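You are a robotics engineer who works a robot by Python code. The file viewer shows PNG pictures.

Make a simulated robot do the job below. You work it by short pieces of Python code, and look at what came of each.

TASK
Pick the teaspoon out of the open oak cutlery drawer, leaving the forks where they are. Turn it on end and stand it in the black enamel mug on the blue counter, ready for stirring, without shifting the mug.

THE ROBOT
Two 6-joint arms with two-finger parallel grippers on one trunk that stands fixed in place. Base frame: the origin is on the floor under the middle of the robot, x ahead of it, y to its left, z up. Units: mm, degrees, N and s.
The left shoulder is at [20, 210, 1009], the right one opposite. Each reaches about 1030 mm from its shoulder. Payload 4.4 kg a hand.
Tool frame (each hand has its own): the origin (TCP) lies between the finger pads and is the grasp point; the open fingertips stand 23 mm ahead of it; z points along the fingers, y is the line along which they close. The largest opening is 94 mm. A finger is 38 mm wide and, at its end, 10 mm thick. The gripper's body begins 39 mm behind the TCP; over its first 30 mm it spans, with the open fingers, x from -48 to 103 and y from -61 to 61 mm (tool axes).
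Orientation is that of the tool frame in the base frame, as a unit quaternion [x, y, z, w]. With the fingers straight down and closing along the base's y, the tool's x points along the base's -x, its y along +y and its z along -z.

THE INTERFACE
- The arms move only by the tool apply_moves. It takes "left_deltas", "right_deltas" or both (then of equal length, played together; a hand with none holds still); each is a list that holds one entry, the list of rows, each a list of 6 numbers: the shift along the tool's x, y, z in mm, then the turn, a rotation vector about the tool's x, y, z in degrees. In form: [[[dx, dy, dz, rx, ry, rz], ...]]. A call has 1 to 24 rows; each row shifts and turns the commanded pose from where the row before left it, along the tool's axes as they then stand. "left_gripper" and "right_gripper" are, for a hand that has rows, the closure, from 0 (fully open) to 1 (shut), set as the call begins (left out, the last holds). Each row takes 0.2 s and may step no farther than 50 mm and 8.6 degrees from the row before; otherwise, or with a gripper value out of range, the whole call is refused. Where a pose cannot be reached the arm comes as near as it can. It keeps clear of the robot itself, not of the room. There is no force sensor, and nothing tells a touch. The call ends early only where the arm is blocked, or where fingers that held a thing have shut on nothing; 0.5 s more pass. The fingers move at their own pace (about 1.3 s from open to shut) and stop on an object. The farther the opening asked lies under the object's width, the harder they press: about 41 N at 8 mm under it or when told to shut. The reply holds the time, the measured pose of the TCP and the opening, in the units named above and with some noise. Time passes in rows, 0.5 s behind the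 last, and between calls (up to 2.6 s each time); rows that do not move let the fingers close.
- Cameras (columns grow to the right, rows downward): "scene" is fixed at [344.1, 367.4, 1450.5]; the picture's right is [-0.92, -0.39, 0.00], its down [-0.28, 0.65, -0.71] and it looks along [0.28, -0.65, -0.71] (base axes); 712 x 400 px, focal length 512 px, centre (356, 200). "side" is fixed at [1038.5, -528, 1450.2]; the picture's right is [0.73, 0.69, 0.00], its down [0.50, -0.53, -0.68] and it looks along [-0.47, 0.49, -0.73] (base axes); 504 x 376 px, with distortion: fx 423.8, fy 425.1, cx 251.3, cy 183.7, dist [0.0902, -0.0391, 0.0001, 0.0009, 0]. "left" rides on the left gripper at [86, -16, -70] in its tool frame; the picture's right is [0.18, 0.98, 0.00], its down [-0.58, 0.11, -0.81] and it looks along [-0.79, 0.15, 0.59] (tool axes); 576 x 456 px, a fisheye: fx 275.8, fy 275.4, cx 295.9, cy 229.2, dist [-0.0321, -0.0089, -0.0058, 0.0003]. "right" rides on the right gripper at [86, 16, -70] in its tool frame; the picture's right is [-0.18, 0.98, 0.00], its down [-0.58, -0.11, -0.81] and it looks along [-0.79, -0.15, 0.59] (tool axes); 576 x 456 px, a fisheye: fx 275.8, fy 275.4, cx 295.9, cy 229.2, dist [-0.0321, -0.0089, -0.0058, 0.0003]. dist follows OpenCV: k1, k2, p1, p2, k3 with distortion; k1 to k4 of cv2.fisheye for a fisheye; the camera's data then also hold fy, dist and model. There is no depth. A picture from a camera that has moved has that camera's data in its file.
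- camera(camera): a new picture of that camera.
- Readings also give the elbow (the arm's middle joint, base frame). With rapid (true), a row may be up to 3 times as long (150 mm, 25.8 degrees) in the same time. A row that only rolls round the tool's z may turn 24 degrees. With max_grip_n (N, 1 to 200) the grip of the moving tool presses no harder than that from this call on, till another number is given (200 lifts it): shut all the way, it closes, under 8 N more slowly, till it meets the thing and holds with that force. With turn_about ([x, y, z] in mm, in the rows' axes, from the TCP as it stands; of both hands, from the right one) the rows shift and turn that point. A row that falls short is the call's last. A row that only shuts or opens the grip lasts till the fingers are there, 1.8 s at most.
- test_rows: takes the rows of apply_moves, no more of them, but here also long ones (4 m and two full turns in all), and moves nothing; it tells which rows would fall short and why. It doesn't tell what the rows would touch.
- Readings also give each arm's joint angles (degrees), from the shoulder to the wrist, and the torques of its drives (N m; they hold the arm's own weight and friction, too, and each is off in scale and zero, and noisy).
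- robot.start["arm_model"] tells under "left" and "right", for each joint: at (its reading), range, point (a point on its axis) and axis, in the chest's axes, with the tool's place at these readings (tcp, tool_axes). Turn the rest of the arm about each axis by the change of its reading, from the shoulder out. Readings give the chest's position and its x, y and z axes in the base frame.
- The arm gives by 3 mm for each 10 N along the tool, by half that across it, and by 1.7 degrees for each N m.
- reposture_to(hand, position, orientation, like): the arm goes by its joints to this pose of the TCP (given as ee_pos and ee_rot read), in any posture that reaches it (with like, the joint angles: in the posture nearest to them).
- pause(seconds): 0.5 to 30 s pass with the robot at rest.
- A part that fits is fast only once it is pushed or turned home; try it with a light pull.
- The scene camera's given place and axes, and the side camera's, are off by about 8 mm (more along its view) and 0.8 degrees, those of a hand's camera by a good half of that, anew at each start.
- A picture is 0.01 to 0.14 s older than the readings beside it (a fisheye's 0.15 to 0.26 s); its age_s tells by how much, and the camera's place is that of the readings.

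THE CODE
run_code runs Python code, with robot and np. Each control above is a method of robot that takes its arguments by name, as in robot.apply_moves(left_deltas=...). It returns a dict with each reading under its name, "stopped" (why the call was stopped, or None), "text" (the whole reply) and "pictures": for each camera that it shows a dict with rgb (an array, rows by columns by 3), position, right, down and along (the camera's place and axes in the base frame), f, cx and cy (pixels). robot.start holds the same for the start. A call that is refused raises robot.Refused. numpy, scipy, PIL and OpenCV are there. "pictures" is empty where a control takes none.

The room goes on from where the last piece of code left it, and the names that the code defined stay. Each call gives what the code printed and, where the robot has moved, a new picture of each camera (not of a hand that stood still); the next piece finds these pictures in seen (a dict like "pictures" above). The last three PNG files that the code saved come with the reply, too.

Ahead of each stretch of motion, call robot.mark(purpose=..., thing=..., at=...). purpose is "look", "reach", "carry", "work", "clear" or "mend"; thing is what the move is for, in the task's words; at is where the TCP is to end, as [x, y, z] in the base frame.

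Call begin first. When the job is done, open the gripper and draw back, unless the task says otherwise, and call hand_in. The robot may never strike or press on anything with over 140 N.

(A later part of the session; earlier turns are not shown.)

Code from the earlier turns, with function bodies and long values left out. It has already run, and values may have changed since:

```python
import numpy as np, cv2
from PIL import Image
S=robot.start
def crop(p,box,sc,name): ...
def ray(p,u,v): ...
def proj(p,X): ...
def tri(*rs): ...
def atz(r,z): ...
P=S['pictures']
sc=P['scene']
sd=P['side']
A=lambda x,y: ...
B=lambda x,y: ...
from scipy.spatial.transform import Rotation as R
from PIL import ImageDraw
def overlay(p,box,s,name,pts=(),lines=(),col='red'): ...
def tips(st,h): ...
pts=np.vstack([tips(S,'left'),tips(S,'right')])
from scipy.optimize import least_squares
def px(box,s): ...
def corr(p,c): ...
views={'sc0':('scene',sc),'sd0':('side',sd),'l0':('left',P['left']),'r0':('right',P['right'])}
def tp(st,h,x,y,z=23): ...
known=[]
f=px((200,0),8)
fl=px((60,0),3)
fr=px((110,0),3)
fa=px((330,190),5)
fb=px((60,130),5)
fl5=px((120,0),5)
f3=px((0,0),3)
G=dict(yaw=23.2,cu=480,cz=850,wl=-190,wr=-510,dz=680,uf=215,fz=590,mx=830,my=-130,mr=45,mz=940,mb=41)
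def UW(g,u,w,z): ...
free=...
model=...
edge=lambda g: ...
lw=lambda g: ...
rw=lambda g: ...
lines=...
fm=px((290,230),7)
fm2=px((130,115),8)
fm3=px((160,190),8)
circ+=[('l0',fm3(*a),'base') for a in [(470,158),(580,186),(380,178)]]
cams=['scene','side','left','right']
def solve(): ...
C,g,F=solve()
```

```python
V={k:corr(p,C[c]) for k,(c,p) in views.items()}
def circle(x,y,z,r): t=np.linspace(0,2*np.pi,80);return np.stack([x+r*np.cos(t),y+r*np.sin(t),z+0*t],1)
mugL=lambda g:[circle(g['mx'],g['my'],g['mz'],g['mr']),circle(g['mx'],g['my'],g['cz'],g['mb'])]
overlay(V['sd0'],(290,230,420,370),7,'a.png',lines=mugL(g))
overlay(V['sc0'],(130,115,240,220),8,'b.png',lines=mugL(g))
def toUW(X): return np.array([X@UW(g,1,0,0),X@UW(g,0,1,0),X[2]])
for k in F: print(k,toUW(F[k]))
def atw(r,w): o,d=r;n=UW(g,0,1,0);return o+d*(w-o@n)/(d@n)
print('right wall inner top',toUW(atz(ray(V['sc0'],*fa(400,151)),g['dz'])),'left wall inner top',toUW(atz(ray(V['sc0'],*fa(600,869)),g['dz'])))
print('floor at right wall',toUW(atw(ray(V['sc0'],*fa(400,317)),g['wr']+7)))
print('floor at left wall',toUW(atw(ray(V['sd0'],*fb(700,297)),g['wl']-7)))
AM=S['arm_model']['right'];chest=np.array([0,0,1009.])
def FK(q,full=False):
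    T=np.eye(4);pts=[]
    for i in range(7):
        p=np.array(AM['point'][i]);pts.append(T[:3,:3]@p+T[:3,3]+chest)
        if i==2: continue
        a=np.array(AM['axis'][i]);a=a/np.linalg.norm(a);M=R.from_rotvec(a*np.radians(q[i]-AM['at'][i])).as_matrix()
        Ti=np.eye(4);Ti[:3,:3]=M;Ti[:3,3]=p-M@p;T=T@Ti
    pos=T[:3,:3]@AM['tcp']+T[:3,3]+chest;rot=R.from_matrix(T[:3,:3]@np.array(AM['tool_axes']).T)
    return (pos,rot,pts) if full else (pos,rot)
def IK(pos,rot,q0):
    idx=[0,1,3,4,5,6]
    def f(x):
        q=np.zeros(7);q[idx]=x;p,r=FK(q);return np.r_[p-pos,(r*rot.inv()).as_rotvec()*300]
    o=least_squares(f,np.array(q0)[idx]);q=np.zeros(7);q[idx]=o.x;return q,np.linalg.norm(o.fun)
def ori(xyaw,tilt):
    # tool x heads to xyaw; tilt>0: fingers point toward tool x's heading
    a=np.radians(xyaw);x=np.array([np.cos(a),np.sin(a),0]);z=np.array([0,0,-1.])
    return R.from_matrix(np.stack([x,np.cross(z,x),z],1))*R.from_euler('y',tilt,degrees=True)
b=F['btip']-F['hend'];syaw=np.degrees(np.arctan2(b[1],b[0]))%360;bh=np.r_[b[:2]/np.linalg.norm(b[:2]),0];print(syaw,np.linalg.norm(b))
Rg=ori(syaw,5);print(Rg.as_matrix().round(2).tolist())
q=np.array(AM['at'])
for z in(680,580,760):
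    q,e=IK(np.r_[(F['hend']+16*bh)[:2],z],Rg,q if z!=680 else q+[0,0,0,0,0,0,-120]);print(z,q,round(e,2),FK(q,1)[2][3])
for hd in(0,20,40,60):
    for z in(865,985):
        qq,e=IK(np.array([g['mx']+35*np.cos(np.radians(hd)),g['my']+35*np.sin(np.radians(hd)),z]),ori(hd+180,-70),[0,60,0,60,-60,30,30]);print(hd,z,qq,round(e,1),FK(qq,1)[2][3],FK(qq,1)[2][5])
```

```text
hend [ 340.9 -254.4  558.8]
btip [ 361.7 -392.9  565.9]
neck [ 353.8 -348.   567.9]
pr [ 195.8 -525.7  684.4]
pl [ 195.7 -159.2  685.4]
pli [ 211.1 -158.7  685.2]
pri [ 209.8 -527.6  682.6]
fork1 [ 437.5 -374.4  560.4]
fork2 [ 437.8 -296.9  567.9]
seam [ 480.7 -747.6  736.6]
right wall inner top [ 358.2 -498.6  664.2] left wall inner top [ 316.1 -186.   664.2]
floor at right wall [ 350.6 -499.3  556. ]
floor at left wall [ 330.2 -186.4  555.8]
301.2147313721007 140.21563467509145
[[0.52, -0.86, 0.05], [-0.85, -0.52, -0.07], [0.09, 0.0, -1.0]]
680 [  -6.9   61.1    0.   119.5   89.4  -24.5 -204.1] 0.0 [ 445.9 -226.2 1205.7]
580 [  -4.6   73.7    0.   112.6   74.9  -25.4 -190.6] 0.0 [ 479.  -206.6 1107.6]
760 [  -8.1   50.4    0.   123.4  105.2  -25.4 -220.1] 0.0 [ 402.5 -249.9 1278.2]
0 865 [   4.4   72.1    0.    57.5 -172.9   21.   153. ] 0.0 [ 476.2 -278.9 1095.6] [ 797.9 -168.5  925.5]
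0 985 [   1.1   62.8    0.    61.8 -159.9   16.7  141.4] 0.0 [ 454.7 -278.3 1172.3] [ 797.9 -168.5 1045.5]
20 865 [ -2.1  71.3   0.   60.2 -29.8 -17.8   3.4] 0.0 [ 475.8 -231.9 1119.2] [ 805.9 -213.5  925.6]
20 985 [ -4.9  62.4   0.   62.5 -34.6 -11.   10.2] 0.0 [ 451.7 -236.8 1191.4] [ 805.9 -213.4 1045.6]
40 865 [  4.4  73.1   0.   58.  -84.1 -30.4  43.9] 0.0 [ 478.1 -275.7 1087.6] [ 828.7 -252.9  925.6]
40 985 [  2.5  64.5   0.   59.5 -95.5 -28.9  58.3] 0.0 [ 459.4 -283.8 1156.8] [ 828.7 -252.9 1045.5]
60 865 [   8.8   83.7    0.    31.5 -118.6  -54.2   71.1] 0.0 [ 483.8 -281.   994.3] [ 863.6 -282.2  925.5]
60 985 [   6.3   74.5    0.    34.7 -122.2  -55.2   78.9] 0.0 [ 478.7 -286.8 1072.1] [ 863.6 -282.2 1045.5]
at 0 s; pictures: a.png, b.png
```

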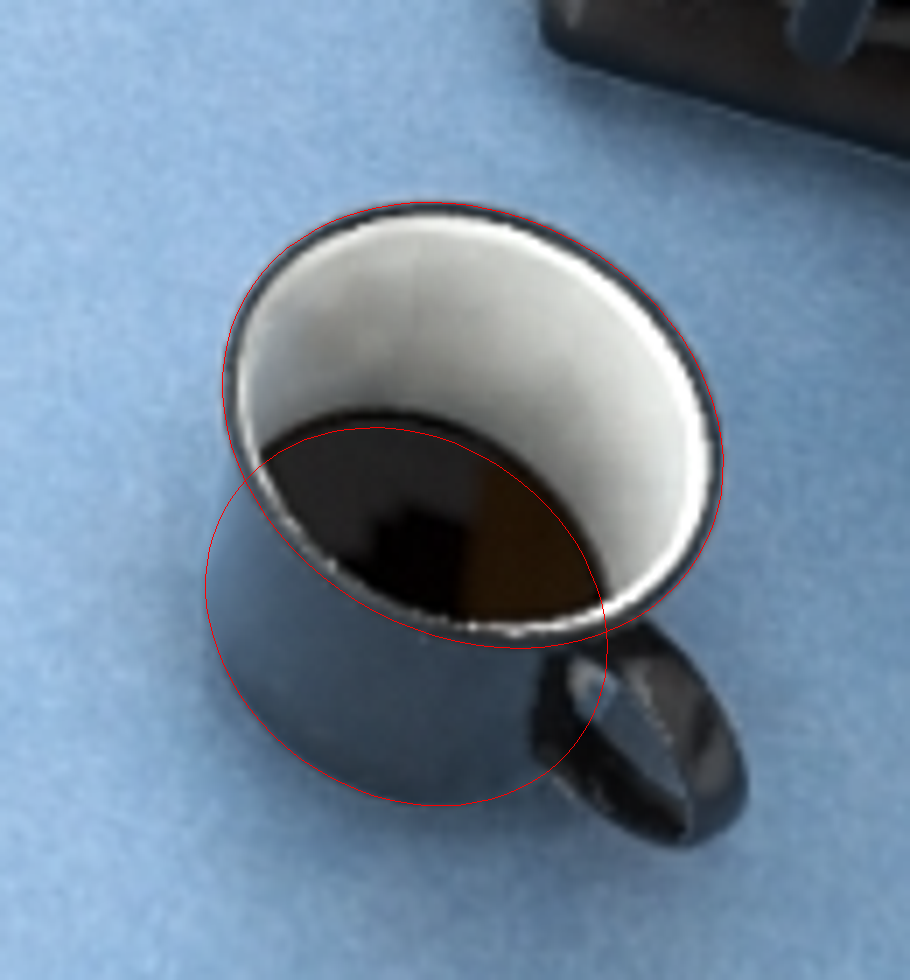

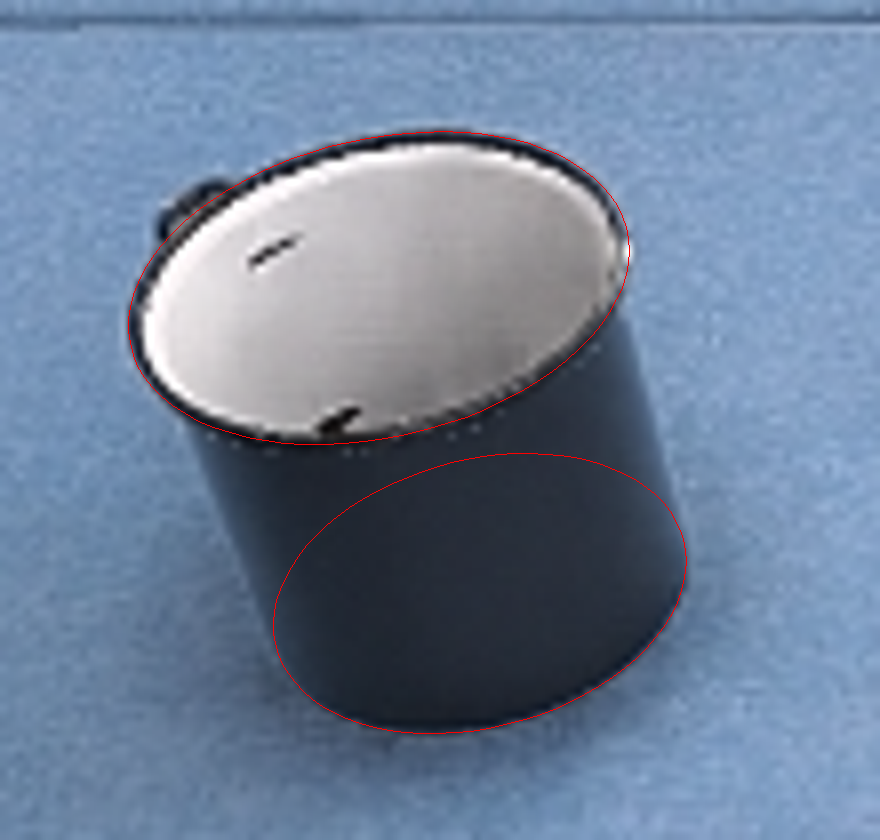

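```python
from scipy.spatial.transform import Slerp
def pose(st): return np.array(st['right_ee_pos'],float),R.from_quat(st['right_ee_rot'])
def rows_of(p0,r0,path):
    rows=[]
    for p,r in path:
        rows.append([float(v) for v in np.r_[r0.inv().apply(p-p0),np.degrees((r0.inv()*r).as_rotvec())]]);p0,r0=p,r
    return rows
def ease(n,k=3):
    v=np.minimum(np.minimum(np.arange(1,n+1),np.arange(n,0,-1))/(k+1),1);return np.cumsum(v)/v.sum()
def line(p0,r0,p1,r1,n,k=3):
    sl=Slerp([0,1],R.concatenate([r0,r1]));return [(p0+(p1-p0)*s,sl(min(s,1))) for s in ease(n,k)]
def simq(path,q,every=2):
    for i,(p,r) in enumerate(path):
        q,e=IK(p,r,q)
        if i%every==0 or i==len(path)-1: print(i,p,q,round(e,1),FK(q,1)[2][3])
    return q
p0,r0=pose(S)
tipc=F['hend']+17*bh;tipc[2]=556.5
pg=tipc-23*Rg.apply([0,0,1])
pre=pg+[0,0,90]
path=line(p0,r0,pre,Rg,21)
# come in steeply at the end, so that the hand is over the drawer before it sinks into it
ss=ease(21);path=[(np.r_[(p0+(pre-p0)*(1-(1-s)**1.5 if s<1 else 1))[:2],p[2]],r) for (p,r),s in zip(path,ss)]
simq(path,np.array(AM['at']))
rows=rows_of(p0,r0,path);print(np.abs(np.array(rows)).max(0))
print(robot.test_rows(right_deltas=[rows])['text'])
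```

```text
0 [ 527.8 -321.1  965.1] [ -0.2  23.4   0.  119.8 -31.5  41.4  37.2] 0.0 [ 243.4 -350.5 1397.1]
2 [ 516.7 -299.8  944.3] [ -1.5  24.6   0.  123.7 -34.9  38.   33.4] 0.0 [ 252.  -343.7 1394.5]
4 [ 499.7 -267.4  911. ] [ -3.4  27.2   0.  129.3 -42.2  32.6  29.1] 0.0 [ 269.7 -331.8 1387.3]
6 [ 483.9 -237.2  877.7] [ -4.7  30.5   0.  134.3 -53.   27.8  27.6] 0.0 [ 291.6 -319.9 1375.7]
8 [ 469.3 -209.3  844.3] [ -4.9  34.4   0.  138.5 -68.2  24.4  29.5] 0.0 [ 316.7 -310.3 1358.5]
10 [ 456. -184.  811.] [ -4.1  38.9   0.  141.1 -85.9  23.3  32.7] 0.0 [ 344.6 -303.8 1334.8]
12 [ 444.2 -161.5  777.7] [  -3.1   43.9    0.   142.2 -101.7   24.3   33.7] 0.0 [ 373.5 -297.3 1305.2]
14 [ 434.1 -142.2  744.4] [  -2.3   49.3    0.   142.  -113.8   26.6   31. ] 0.0 [ 401.  -289.2 1271.4]
16 [ 426.1 -126.9  711.1] [  -1.5   54.7    0.   141.  -122.7   29.4   24.9] 0.0 [ 425.2 -281.  1235. ]
18 [ 421.3 -117.8  681.9] [  -0.5   59.2    0.   139.6 -128.5   31.8   17.1] 0.0 [ 442.7 -276.5 1201.8]
20 [ 420.4 -116.   669.4] [   0.2   61.     0.   138.8 -130.6   32.8   13. ] 0.0 [ 449.  -276.6 1187.4]
[ 9.4 17.1 16.5  0.3  0.1  7.5]
every row is in reach
at 0 s; pictures: scene, side
```

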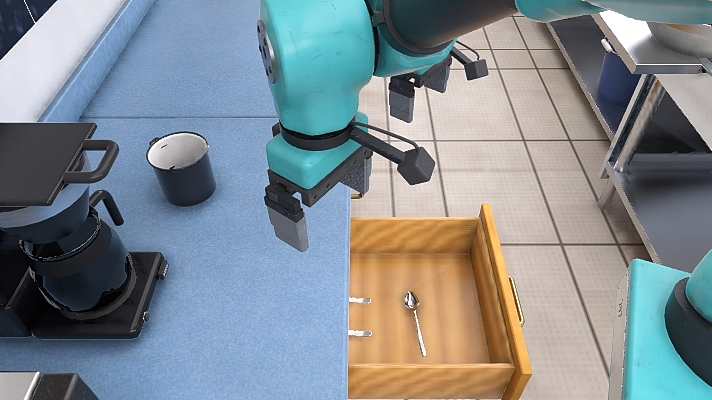

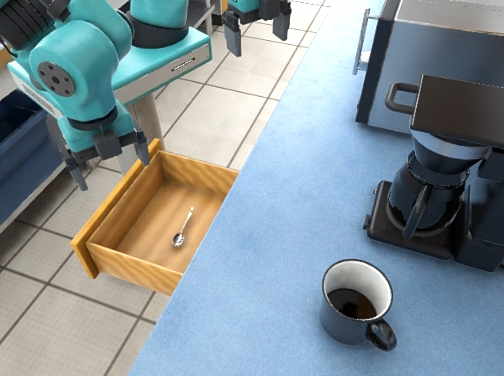

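```python
from scipy.interpolate import CubicSpline, PchipInterpolator
def carry(pg,Rg,pend,hd,tilt,n=34,t0=5,y0=None):
    y0=syaw if y0 is None else y0
    s=ease(n,3)
    hx=PchipInterpolator([0,.17,.35,.6,.85,1],[0,0,.06,.38,.80,1])
    hz=PchipInterpolator([0,.17,.35,.6,.85,1],[0,.27,.56,.84,.98,1])
    hy=PchipInterpolator([0,.17,.35,.6,.85,1],[0,0,.18,.62,.94,1])
    ht=PchipInterpolator([0,.2,.4,.6,.85,1],[0,0,.12,.38,.8,1])
    out=[]
    for t in s:
        p=pg+(pend-pg)*[hx(t),hx(t),hz(t)]
        p[1]-=45*np.sin(np.pi*np.clip((t-.12)/.88,0,1))**2
        out.append((p,ori(y0+(hd+180-y0)*hy(t),t0+(tilt-t0)*ht(t))))
    return out
qpre=np.array([0.2,61,0,138.8,-130.6,32.8,13])
qg=simq(line(pre,Rg,pg,Rg,5),qpre,9)
for hd in(25,40,55):
    print('heading',hd)
    h=np.array([np.cos(np.radians(hd)),np.sin(np.radians(hd)),0])
    pend=np.array([g['mx'],g['my'],990])+22*h
    cp=carry(pg,Rg,pend,hd,-75)
    q=simq(cp,qg,3)
    simq(line(*cp[-1],pend-[0,0,120],cp[-1][1],5),q,9)
```

```text
0 [ 420.4 -116.   659.4] [   0.9   62.4    0.   138.1 -131.7   33.4   13.6] 0.0 [ 453.3 -277.8 1176.2]
4 [ 420.4 -116.   579.4] [   5.7   72.7    0.   131.2 -137.9   37.1   15.7] 0.0 [ 476.4 -286.6 1087.3]
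heading 25
0 [ 420.4 -116.   584.6] [   5.4   72.1    0.   131.7 -137.6   36.9   15.7] 0.0 [ 475.5 -286.1 1093. ]
3 [ 420.4 -116.   631.8] [   2.6   66.     0.   135.9 -134.3   34.9   14.8] 0.0 [ 463.5 -280.9 1145.4]
6 [ 420.5 -117.9  695.2] [  -1.2   57.4    0.   140.6 -127.5   31.3   11.1] 0.0 [ 436.1 -275.7 1216. ]
9 [ 433.1 -129.4  762. ] [  -4.8   47.3    0.   142.6 -110.9   24.7    3.9] 0.0 [ 390.3 -278.7 1289.1]
12 [ 459.  -146.6  820.8] [ -8.4  38.9   0.  139.9 -76.   17.7 -16.8] 0.0 [ 341.9 -281.1 1343.2]
15 [ 515.8 -164.1  870.9] [-10.2  35.3   0.  126.5 -27.9  21.3 -48.4] 0.0 [ 318.9 -281.7 1363.7]
18 [ 593.2 -175.1  912.4] [ -7.4  35.3   0.  111.6  -3.4  25.2 -58.2] 0.0 [ 320.9 -295.6 1358.9]
21 [ 672.8 -176.   942.7] [ -5.4  37.7   0.   99.2  13.   23.5 -61.7] 0.0 [ 337.  -299.6 1343.3]
24 [ 763.2 -170.   967.6] [ -4.3  42.7   0.   85.8  30.4  17.9 -67.6] 0.0 [ 366.3 -293.2 1314.7]
27 [ 847.2 -161.9  982.2] [ -3.   49.7   0.   70.9  52.2  14.5 -82.9] 0.0 [ 402.8 -283.5 1270.5]
30 [ 917.4 -157.9  988.9] [ -1.3  57.7   0.   55.6  71.3  15.4 -98.7] 0.0 [ 437.2 -274.7 1214.1]
33 [ 949.2 -159.2  990. ] [  -0.4   62.4    0.    46.8   75.8   17.3 -102. ] 0.0 [ 453.3 -268.4 1179.7]
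0 [ 949.2 -159.2  976.7] [   0.1   63.3    0.    46.8   78.7   17.6 -105.2] 0.0 [ 456.1 -270.3 1171.9]
4 [ 949.2 -159.2  870. ] [   4.3   71.5    0.    44.7   95.    21.2 -124.2] 0.0 [ 475.2 -279.6 1100.2]
heading 40
0 [ 420.4 -116.   584.6] [   5.4   72.1    0.   131.7 -137.6   36.9   15.7] 0.0 [ 475.5 -286.1 1093. ]
3 [ 420.4 -116.   631.8] [   2.6   66.     0.   135.9 -134.3   34.9   14.8] 0.0 [ 463.5 -280.9 1145.4]
6 [ 420.5 -117.9  695.2] [  -1.2   57.4    0.   140.6 -127.5   31.3   11.1] 0.0 [ 436.1 -275.7 1216. ]
9 [ 433.  -129.3  762. ] [  -4.8   47.3    0.   142.7 -111.1   24.7    2.9] 0.0 [ 390.4 -278.9 1289. ]
12 [ 458.8 -146.3  820.8] [ -8.5  38.9   0.  139.8 -75.3  17.8 -20.5] 0.0 [ 341.9 -280.1 1343.3]
15 [ 515.2 -163.2  870.9] [-10.4  35.6   0.  125.7 -25.6  22.6 -56.1] 0.0 [ 320.3 -280.1 1362.9]
18 [ 592.2 -173.5  912.4] [ -7.2  35.9   0.  109.5  -0.2  29.4 -69. ] 0.0 [ 325.1 -295.  1355.4]
21 [ 671.4 -173.7  942.7] [ -4.5  38.8   0.   95.5  16.9  31.6 -74.7] 0.0 [ 344.2 -301.6 1335.9]
24 [ 761.2 -166.9  967.6] [ -2.6  44.2   0.   80.8  34.   30.6 -80.4] 0.0 [ 375.2 -299.4 1302.5]
27 [ 844.7 -158.   982.2] [ -1.2  51.5   0.   65.6  49.7  30.1 -87.9] 0.0 [ 411.6 -290.7 1254.9]
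30 [ 914.5 -153.4  988.9] [  0.1  60.1   0.   49.3  60.3  32.1 -92.9] 0.0 [ 445.8 -277.8 1194.5]
33 [ 946.1 -154.3  990. ] [  0.7  65.4   0.   39.   62.8  34.5 -92.6] 0.0 [ 462.3 -268.7 1154.9]
0 [ 946.1 -154.3  976.7] [  1.1  66.3   0.   39.   64.1  34.5 -94.3] 0.0 [ 464.5 -269.6 1147.6]
4 [ 946.1 -154.3  870. ] [   4.4   74.5    0.    36.1   71.8   35.4 -104.9] 0.0 [ 480.2 -272.2 1077.4]
heading 55
0 [ 420.4 -116.   584.6] [   5.4   72.1    0.   131.7 -137.6   36.9   15.7] 0.0 [ 475.5 -286.1 1093. ]
3 [ 420.4 -116.   631.8] [   2.6   66.     0.   135.9 -134.3   34.9   14.8] 0.0 [ 463.5 -280.9 1145.4]
6 [ 420.5 -117.9  695.2] [  -1.2   57.4    0.   140.6 -127.5   31.3   11. ] 0.0 [ 436.1 -275.7 1216. ]
9 [ 432.9 -129.2  762. ] [  -4.7   47.3    0.   142.7 -111.4   24.7    1.9] 0.0 [ 390.4 -279.1 1288.9]
12 [ 458.5 -146.   820.8] [ -8.7  38.9   0.  139.8 -74.7  17.8 -24.1] 0.0 [ 342.  -279.3 1343.4]
15 [ 514.4 -162.5  870.9] [-10.6  35.8   0.  125.  -23.8  24.  -63.2] 0.0 [ 321.6 -278.7 1362.1]
18 [ 590.8 -172.3  912.4] [ -7.1  36.6   0.  107.7   1.4  33.4 -78.4] 0.0 [ 329.2 -294.  1352. ]
21 [ 669.3 -171.8  942.7] [ -4.   40.1   0.   92.2  18.   39.4 -84.8] 0.0 [ 351.9 -301.5 1328. ]
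24 [ 758.5 -164.4  967.6] [ -1.6  46.3   0.   75.6  33.6  43.  -88.6] 0.0 [ 386.4 -300.7 1288. ]
27 [ 841.3 -154.9  982.2] [  0.1  54.5   0.   58.3  46.2  46.1 -91.2] 0.0 [ 424.7 -291.6 1232.3]
30 [ 910.5 -149.7  988.9] [  1.3  64.7   0.   38.2  54.   50.6 -90.2] 0.0 [ 460.2 -274.6 1158.5]
33 [ 941.9 -150.4  990. ] [  1.8  72.4   0.   22.7  55.3  54.8 -86. ] 0.0 [ 477.9 -258.7 1100.3]
0 [ 941.9 -150.4  976.7] [  2.2  73.1   0.   22.9  55.9  54.6 -87.2] 0.0 [ 479.1 -259.3 1093.6]
4 [ 941.9 -150.4  870. ] [  5.   82.    0.   18.1  59.   54.7 -93.2] 0.0 [ 487.1 -256.  1017.9]
at 0 s; pictures: none, as the robot has not moved
```

```python
robot.mark(purpose='reach',thing='teaspoon',at=[float(v) for v in pg])
s1=robot.apply_moves(right_deltas=[rows],right_gripper=0.64)
print(s1['text']);cmd=path[-1];print(cmd[0],cmd[1].as_quat().round(3).tolist())
```

```text
t: 4.7
left_ee_pos: [529.5, 30.6, 1051.5]
left_ee_rot: [0.123, 0.992, 0.001, 0.0]
left_grip_width: 94.0
left_joint angles: [-32.4, 30.2, 0.0, 109.4, -21.1, 53.4, 32.8]
left_joint torques: [-6.96, -21.07, 2.33, -11.12, -0.63, 0.36, -0.02]
left_elbow: [249.2, 205.4, 1420.3]
right_ee_pos: [418.9, -115.1, 668.1]
right_ee_rot: [0.87, -0.491, 0.037, 0.02]
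right_grip_width: 33.7
right_joint angles: [0.2, 61.1, 0.0, 138.8, -130.7, 32.7, 13.4]
right_joint torques: [-7.49, -24.82, 0.89, -0.81, -0.95, 0.15, 0.28]
right_elbow: [450.5, -276.6, 1185.5]
right joints allow a turn about the tool's z of: [160.0, -180.0]
chest position: [-0.5, 0.5, 1008.7]
chest axes: [[1.0, 0.0, 0.0], [0.0, 1.0, 0.0], [0.0, 0.0, 1.0]]
[ 420.4 -116.   669.4] [-0.87, 0.49, -0.038, -0.021]
at 5 s; pictures: scene, right, side
```

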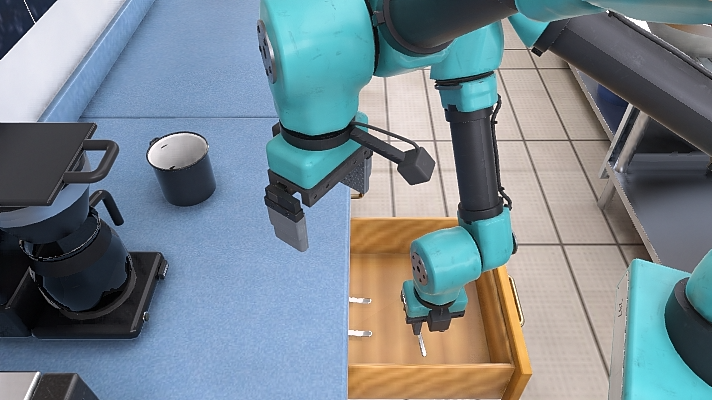

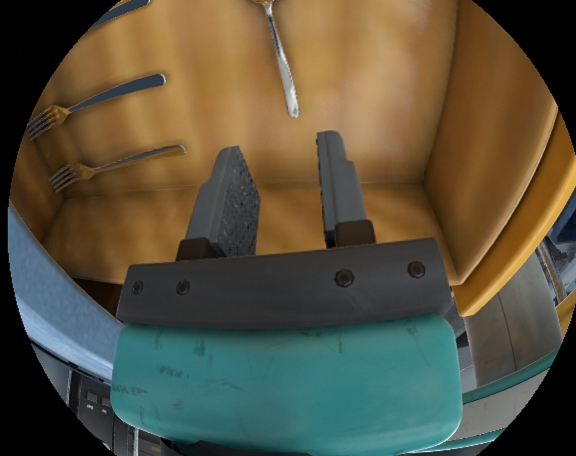

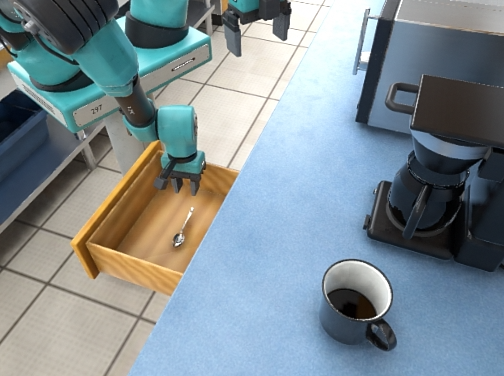

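```python
P1={k:seen[k] for k in seen}
r1=robot.camera(camera='right');print(r1['text'])
P1['right']=r1['pictures']['right']
print(FK(s1['right_joint angles'])[0])
pts=np.vstack([tips(s1,'right'),[F[k] for k in('hend','neck','btip','fork1','fork2')]])
DL=lambda g:[np.array([UW(g,u,g['wl']-7,z) for u in np.linspace(222,520,30)]) for z in(556,g['dz'])]
overlay(corr(P1['right'],C['right']),(100,0,480,300),4,'a.png',pts,DL(g))
overlay(corr(P1['side'],C['side']),(145,150,235,255),10,'b.png',pts)
overlay(corr(P1['scene'],C['scene']),(385,270,485,370),10,'c.png',pts)
```

```text
taken
[ 419.8 -115.3  669.1]
at 5 s; pictures: a.png, b.png, c.png
```

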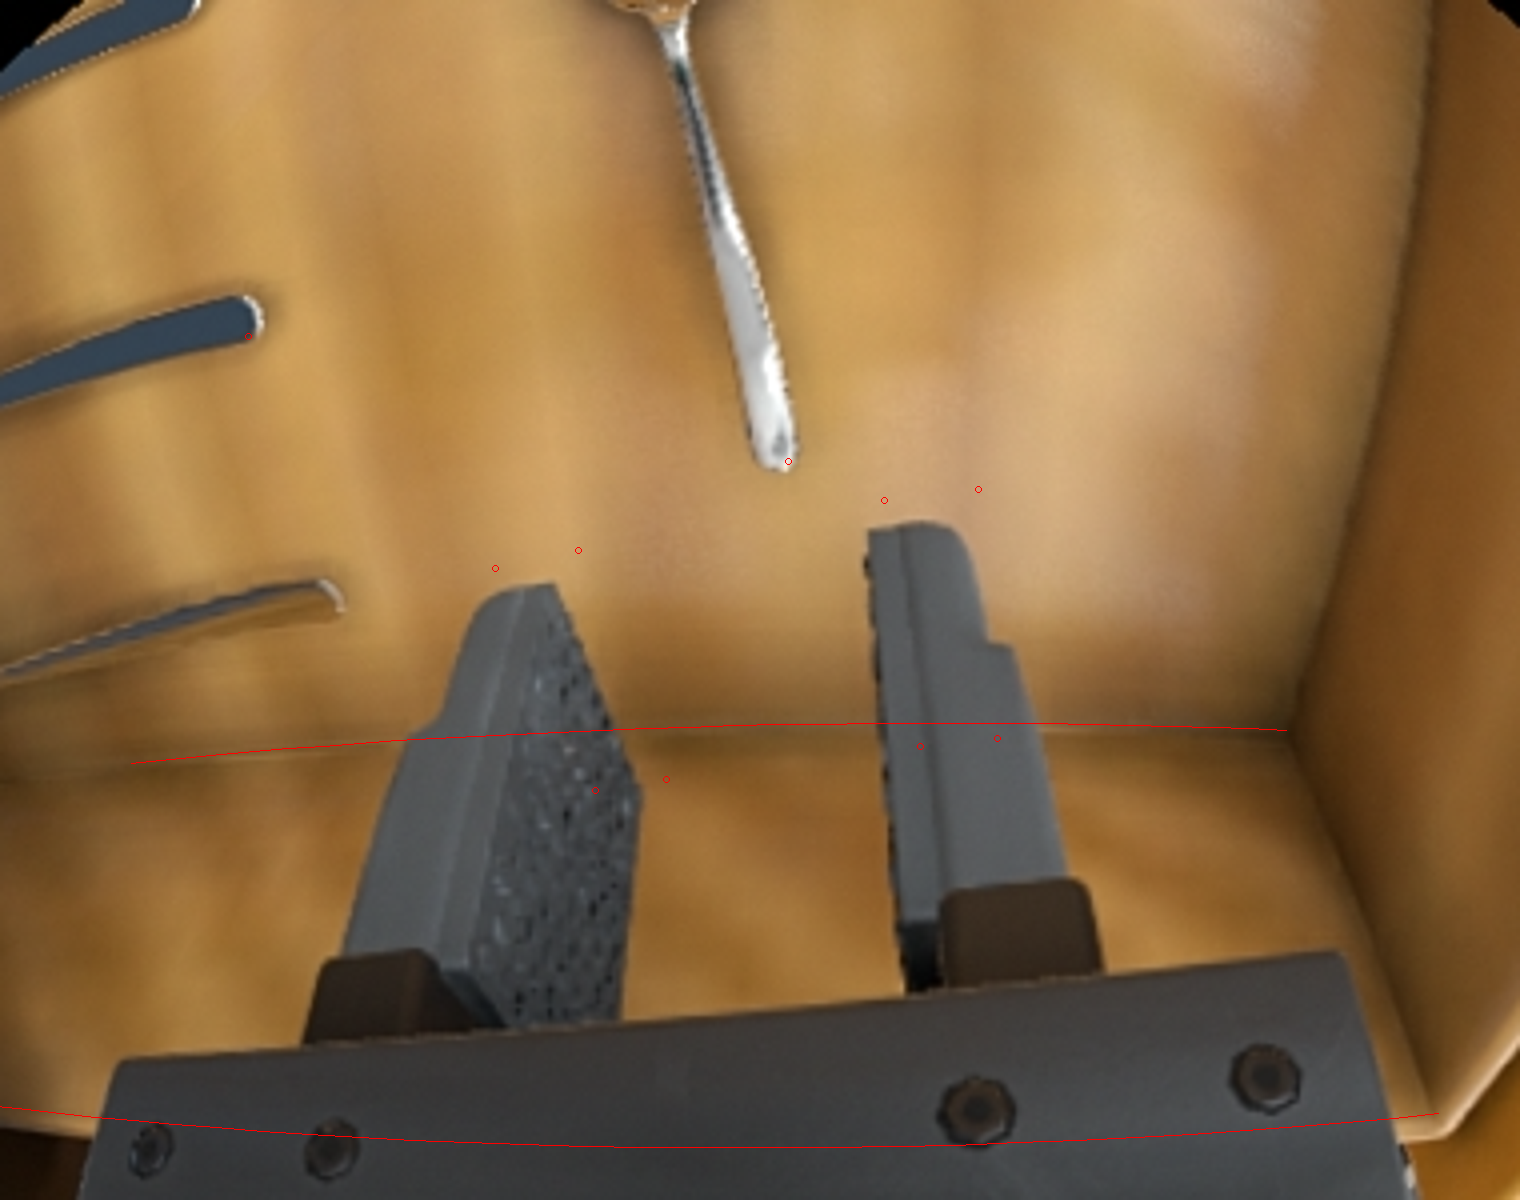

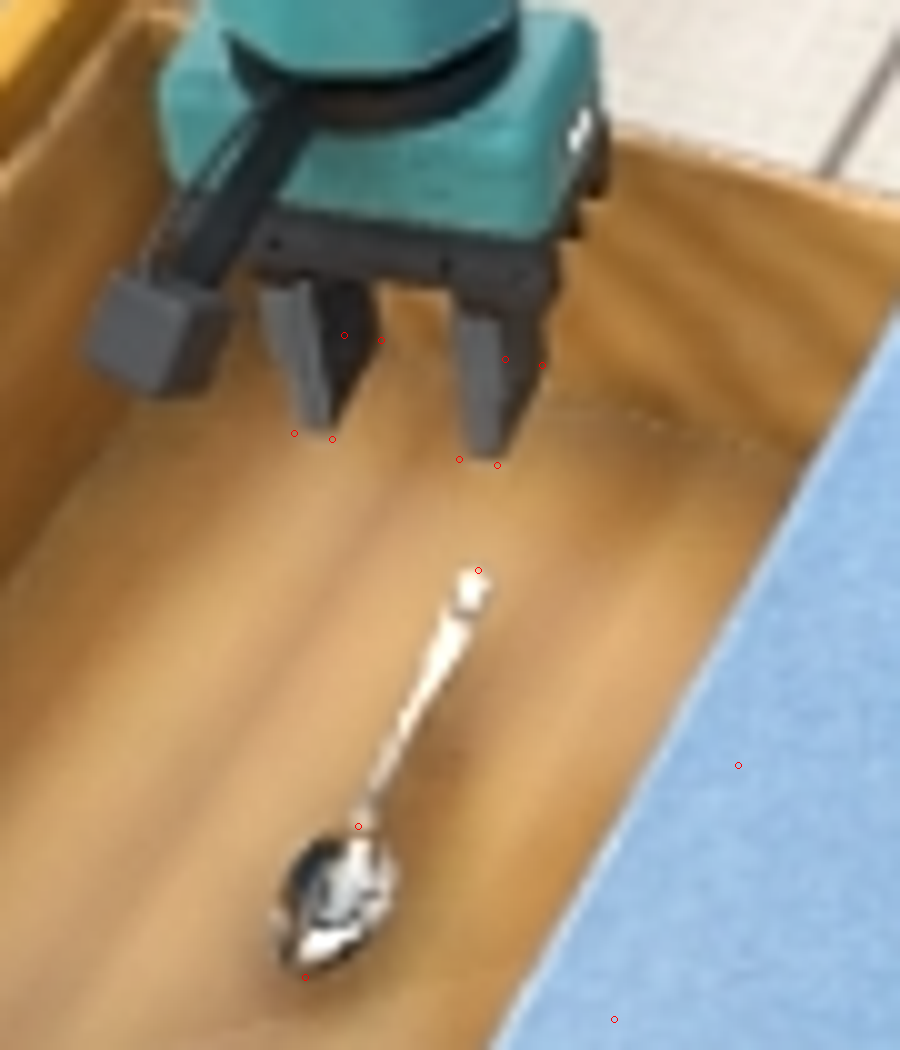

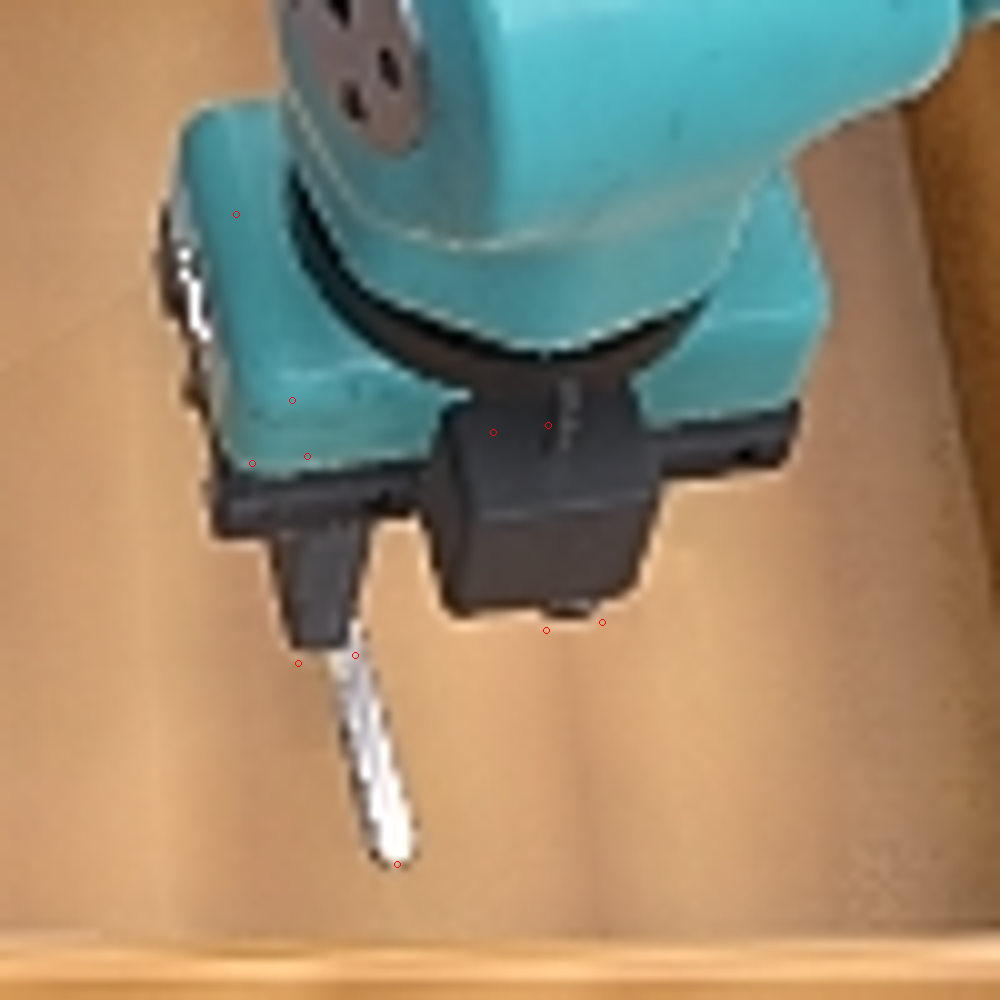

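```python
def camtool(st,p):
    t,r=pose(st);return np.round(r.inv().apply(p['position']-t),2).tolist(),np.round(r.inv().apply(p['along']),4).tolist(),np.round(r.inv().apply(p['right']),4).tolist()
print(camtool(S,P['right']));print(camtool(s1,P1['right']));print(camtool(s1,seen['right']))
print(s1['pictures'].keys())
if 'right' in s1['pictures']: print(camtool(s1,s1['pictures']['right']))
for i in range(3):
    a=robot.camera(camera='right');print(a.keys(),a['pictures']['right']['position'])
```

```text
([86.86, 16.86, -69.45], [-0.7913, -0.1488, 0.5931], [-0.1856, 0.9826, -0.0013])
([85.4, 14.13, -71.1], [-0.7932, -0.1484, 0.5906], [-0.1842, 0.983, -0.0002])
([85.4, 14.13, -71.1], [-0.7932, -0.1484, 0.5906], [-0.1842, 0.983, -0.0002])
dict_keys([])
dict_keys(['stopped', 'text', 'taken', 'pictures']) [ 447.6 -190.2  746.1]
dict_keys(['stopped', 'text', 'taken', 'pictures']) [ 447.6 -190.2  746.1]
dict_keys(['stopped', 'text', 'taken', 'pictures']) [ 447.6 -190.2  746.1]
at 5 s; pictures: none, as the robot has not moved
```

```python
def camR(h):
    s=1 if h=='right' else -1
    al=np.array([-0.7922,-0.1486*s,0.5918]);al/=np.linalg.norm(al);rt=np.array([-0.1844*s,0.9829,0]);rt-=al*(rt@al);rt/=np.linalg.norm(rt)
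    return np.stack([rt,np.cross(al,rt),al],1)
def cpose(p,h='right'):
    M=np.stack([p['right'],p['down'],p['along']],1);r=R.from_matrix(M@camR(h).T)
    return p['position']-r.apply([86,16 if h=='right' else -16,-70]),r
print(cpose(P['right'])[0],cpose(P['left'],'left')[0],cpose(P1['right'])[0])
def tq(PP,h,x,y,z=22.5):
    t,r=cpose(PP[h],h);return t+r.apply([x,y,z])
known=[]
f=px((250,40),5)
for h,x,y,a in [('left',-19,55,(128,983)),('left',19,55,(265,1063)),('left',19,47,(294,1040)),('left',19,-47,(568,770)),('left',19,-55,(594,749)),
                ('right',-19,55,(701,373)),('right',19,55,(796,417)),('right',19,47,(813,403)),('right',19,-47,(964,267)),('right',19,-55,(978,255))]:
    known.append(('sc0',f(*a),tq(P,h,x,y),1.2))
f=px((40,110),7)
for h,x,y,a in [('right',-19,-55,(296,570)),('right',-19,-47,(336,556)),('right',-19,47,(732,394)),('right',-19,55,(768,380))]:
    known.append(('sd0',f(*a),tq(P,h,x,y),1.))
f=px((200,0),8)
for h,x,y,a in [('left',-19,-55,(297,459)),('left',-19,-47,(331,448)),('left',19,-55,(218,386)),('left',-19,47,(667,330)),('left',-19,55,(697,319)),('left',19,47,(583,265))]:
    known.append(('sd0',f(*a),tq(P,h,x,y),1.))
for x,y,a in [(19,-47,(410,406)),(-19,-47,(424,585)),(19,47,(1037,505)),(-19,47,(947,652))]:
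    known.append(('l0',fl(*a),tq(P,'left',x,y),1.5))
for x,y,a in [(19,-47,(215,476)),(-19,-47,(300,620)),(19,47,(828,377)),(-19,47,(819,550))]:
    known.append(('r0',fr(*a),tq(P,'right',x,y),1.5))
views['r1']=('right',P1['right']);f4=px((100,0),4)
for x,y,a in [(19,-16.9,(555,583)),(-19,-16.9,(642,795)),(19,16.9,(867,530))]:
    known.append(('r1',f4(*a),tq(P1,'right',x,y),1.5))
f=px((145,150),10)
known+=[('sd0',f(316,433),tq(P1,'right',19,21),.7),('sd0',f(485,461),tq(P1,'right',19,-21),.7)]
f=px((385,270),10)
known+=[('sc0',f(321,650),tq(P1,'right',-19,-21),.7),('sc0',f(568,617),tq(P1,'right',-19,21),.7)]
free['hend'].append(('r1',f4(777,471)));free['neck'].append(('r1',f4(672,25)));free['fork2'].append(('r1',f4(263,314)))
free['fork3']=[('l0',fl5(686,34)),('r1',f4(337,592))]
free['flc']=[('r1',f4(1290,742)),('sd0',fb(527,250))]
lwi=lambda g:(UW(g,0,g['wl']-7.5,g['fz']),UW(g,1,0,0));rwi=lambda g:(UW(g,0,g['wr']+7.5,g['fz']),UW(g,1,0,0))
lines+=[('r1',f4(760,735),lwi,1.5),('r1',f4(250,758),lwi,1.5),('sd0',fb(700,297),lwi,1),('sc0',fa(400,317),rwi,.7)]
C,g,F=solve()
```

```text
[ 529.4 -324.3  968.6] [ 530.3   29.3 1051.8] [ 420.1 -113.4  669.3]
scene [-3.12, 6.98, 12.21, -0.67, 0.08, 0.56]
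side [2.61, 1.75, -2.11, -0.04, -0.13, 0.48]
left [-1.71, 0.23, -1.02, -0.01, 0.19, -0.01]
right [4.58, 5.41, -2.79, -0.02, 0.27, 0.08]
{'yaw': (np.float64(22.6), np.float64(0.2)), 'cu': (np.float64(481.2), np.float64(1.8)), 'cz': (np.float64(739.9), np.float64(2.1)), 'wl': (np.float64(-177.5), np.float64(1.8)), 'wr': (np.float64(-503.4), np.float64(1.9)), 'dz': (np.float64(664.3), np.float64(1.6)), 'uf': (np.float64(216.1), np.float64(2.3)), 'fz': (np.float64(556.2), np.float64(2.0)), 'mx': (np.float64(927.6), np.float64(1.2)), 'my': (np.float64(-168.0), np.float64(1.3)), 'mr': (np.float64(55.2), np.float64(0.4)), 'mz': (np.float64(837.2), np.float64(1.3)), 'mb': (np.float64(48.8), np.float64(1.3))}
hend [ 412.9 -101.6  558.1] [1. 1. 2.]
btip [ 484.7 -221.   565.8] [1.3 1.5 2.4]
neck [ 460.  -181.3  569.2] [0.9 1.2 2.7]
pr [ 382.4 -407.2  683.5] [1.5 1.5 2. ]
pl [241.9 -69.8 685.4] [1.3 1.5 2.4]
pli [255.9 -63.5 685.2] [1.3 1.5 2.3]
pri [ 396.1 -403.5  681.7] [1.6 1.6 2.1]
fork1 [ 547.7 -175.2  559.8] [1.7 2.3 4.3]
fork2 [ 519.7 -108.   558.6] [1.2 1.  2.2]
seam [ 731.6 -503.3  735.4] [8.1 8.3 9.1]
fork3 [495.1 -43.8 555.4] [1.6 2.3 3.7]
flc [281.5 -90.4 565. ] [67.  40.7 77.6]
big [('kr0', array([-0.4,  2. ])), ('csc0rim', array([-2.9]))]
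at 5 s; pictures: none, as the robot has not moved
```

```python
syaw=300.8;bh=np.array([np.cos(np.radians(syaw)),np.sin(np.radians(syaw)),0])
Rg=ori(syaw,2)
tipc=F['hend']+16*bh;tipc[2]=558.0
pg=tipc-22.7*Rg.apply([0,0,1])
pc,rc=cpose(P1['right'])
path=line(pc,rc,pg,Rg,8,3)
robot.mark(purpose='reach',thing='teaspoon',at=[float(v) for v in pg])
s2=robot.apply_moves(right_deltas=[rows_of(pc,rc,path)])
def show(s): print({k:s[k] for k in s if k.startswith('right') or k in('t','stopped')})
show(s2);print(pg)
```

```text
{'stopped': None, 't': 6.8, 'right_ee_pos': [421.6, -115.9, 580.3], 'right_ee_rot': [0.87, -0.493, 0.017, 0.008], 'right_grip_width': 33.7, 'right_joint angles': [6.7, 72.0, 0.0, 131.0, -138.9, 34.0, 15.5], 'right_joint torques': [-8.66, -26.42, 2.05, 0.45, -1.01, 0.07, 0.24], 'right_elbow': [474.2, -297.9, 1091.4], "right joints allow a turn about the tool's z of": [150.0, -180.0]}
[ 420.7 -114.7  580.7]
at 7 s; pictures: scene, right, side
```

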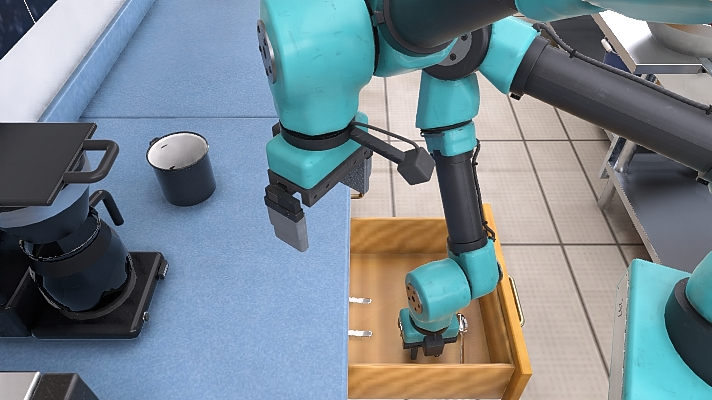

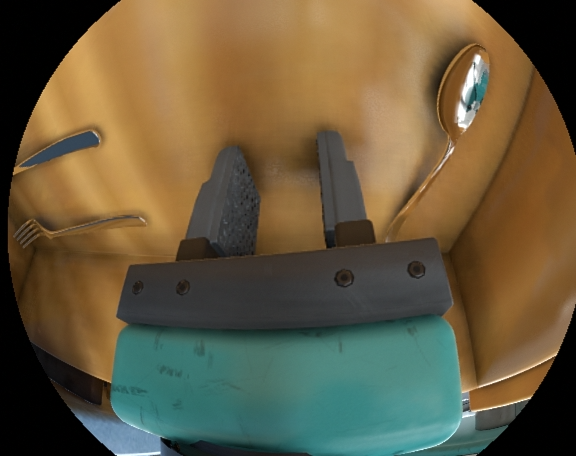

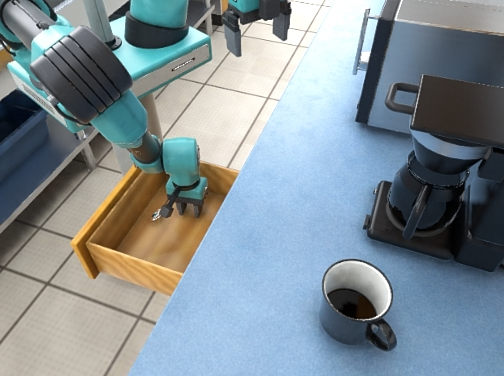

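```python
P2old={k:seen[k] for k in seen}
P2={k:robot.camera(camera=k)['pictures'][k] for k in('right','scene','side','left')}
print(cpose(P2['right'])[0],cpose(P2['right'])[1].as_matrix().round(3).tolist())
V2={k:corr(P2[k],C[k]) for k in P2}
pts=np.array([F[k] for k in('hend','neck','btip','fork1','fork2','fork3')])
overlay(V2['right'],(0,0,576,456),3,'a.png',pts,DL(g))
overlay(V2['scene'],(385,280,525,390),8,'b.png',pts)
overlay(V2['side'],(115,150,235,255),8,'c.png',pts)
```

```text
[ 421.5 -115.8  580.8] [[0.515, -0.857, 0.02], [-0.857, -0.515, -0.031], [0.037, -0.001, -0.999]]
at 7 s; pictures: a.png, b.png, c.png
```

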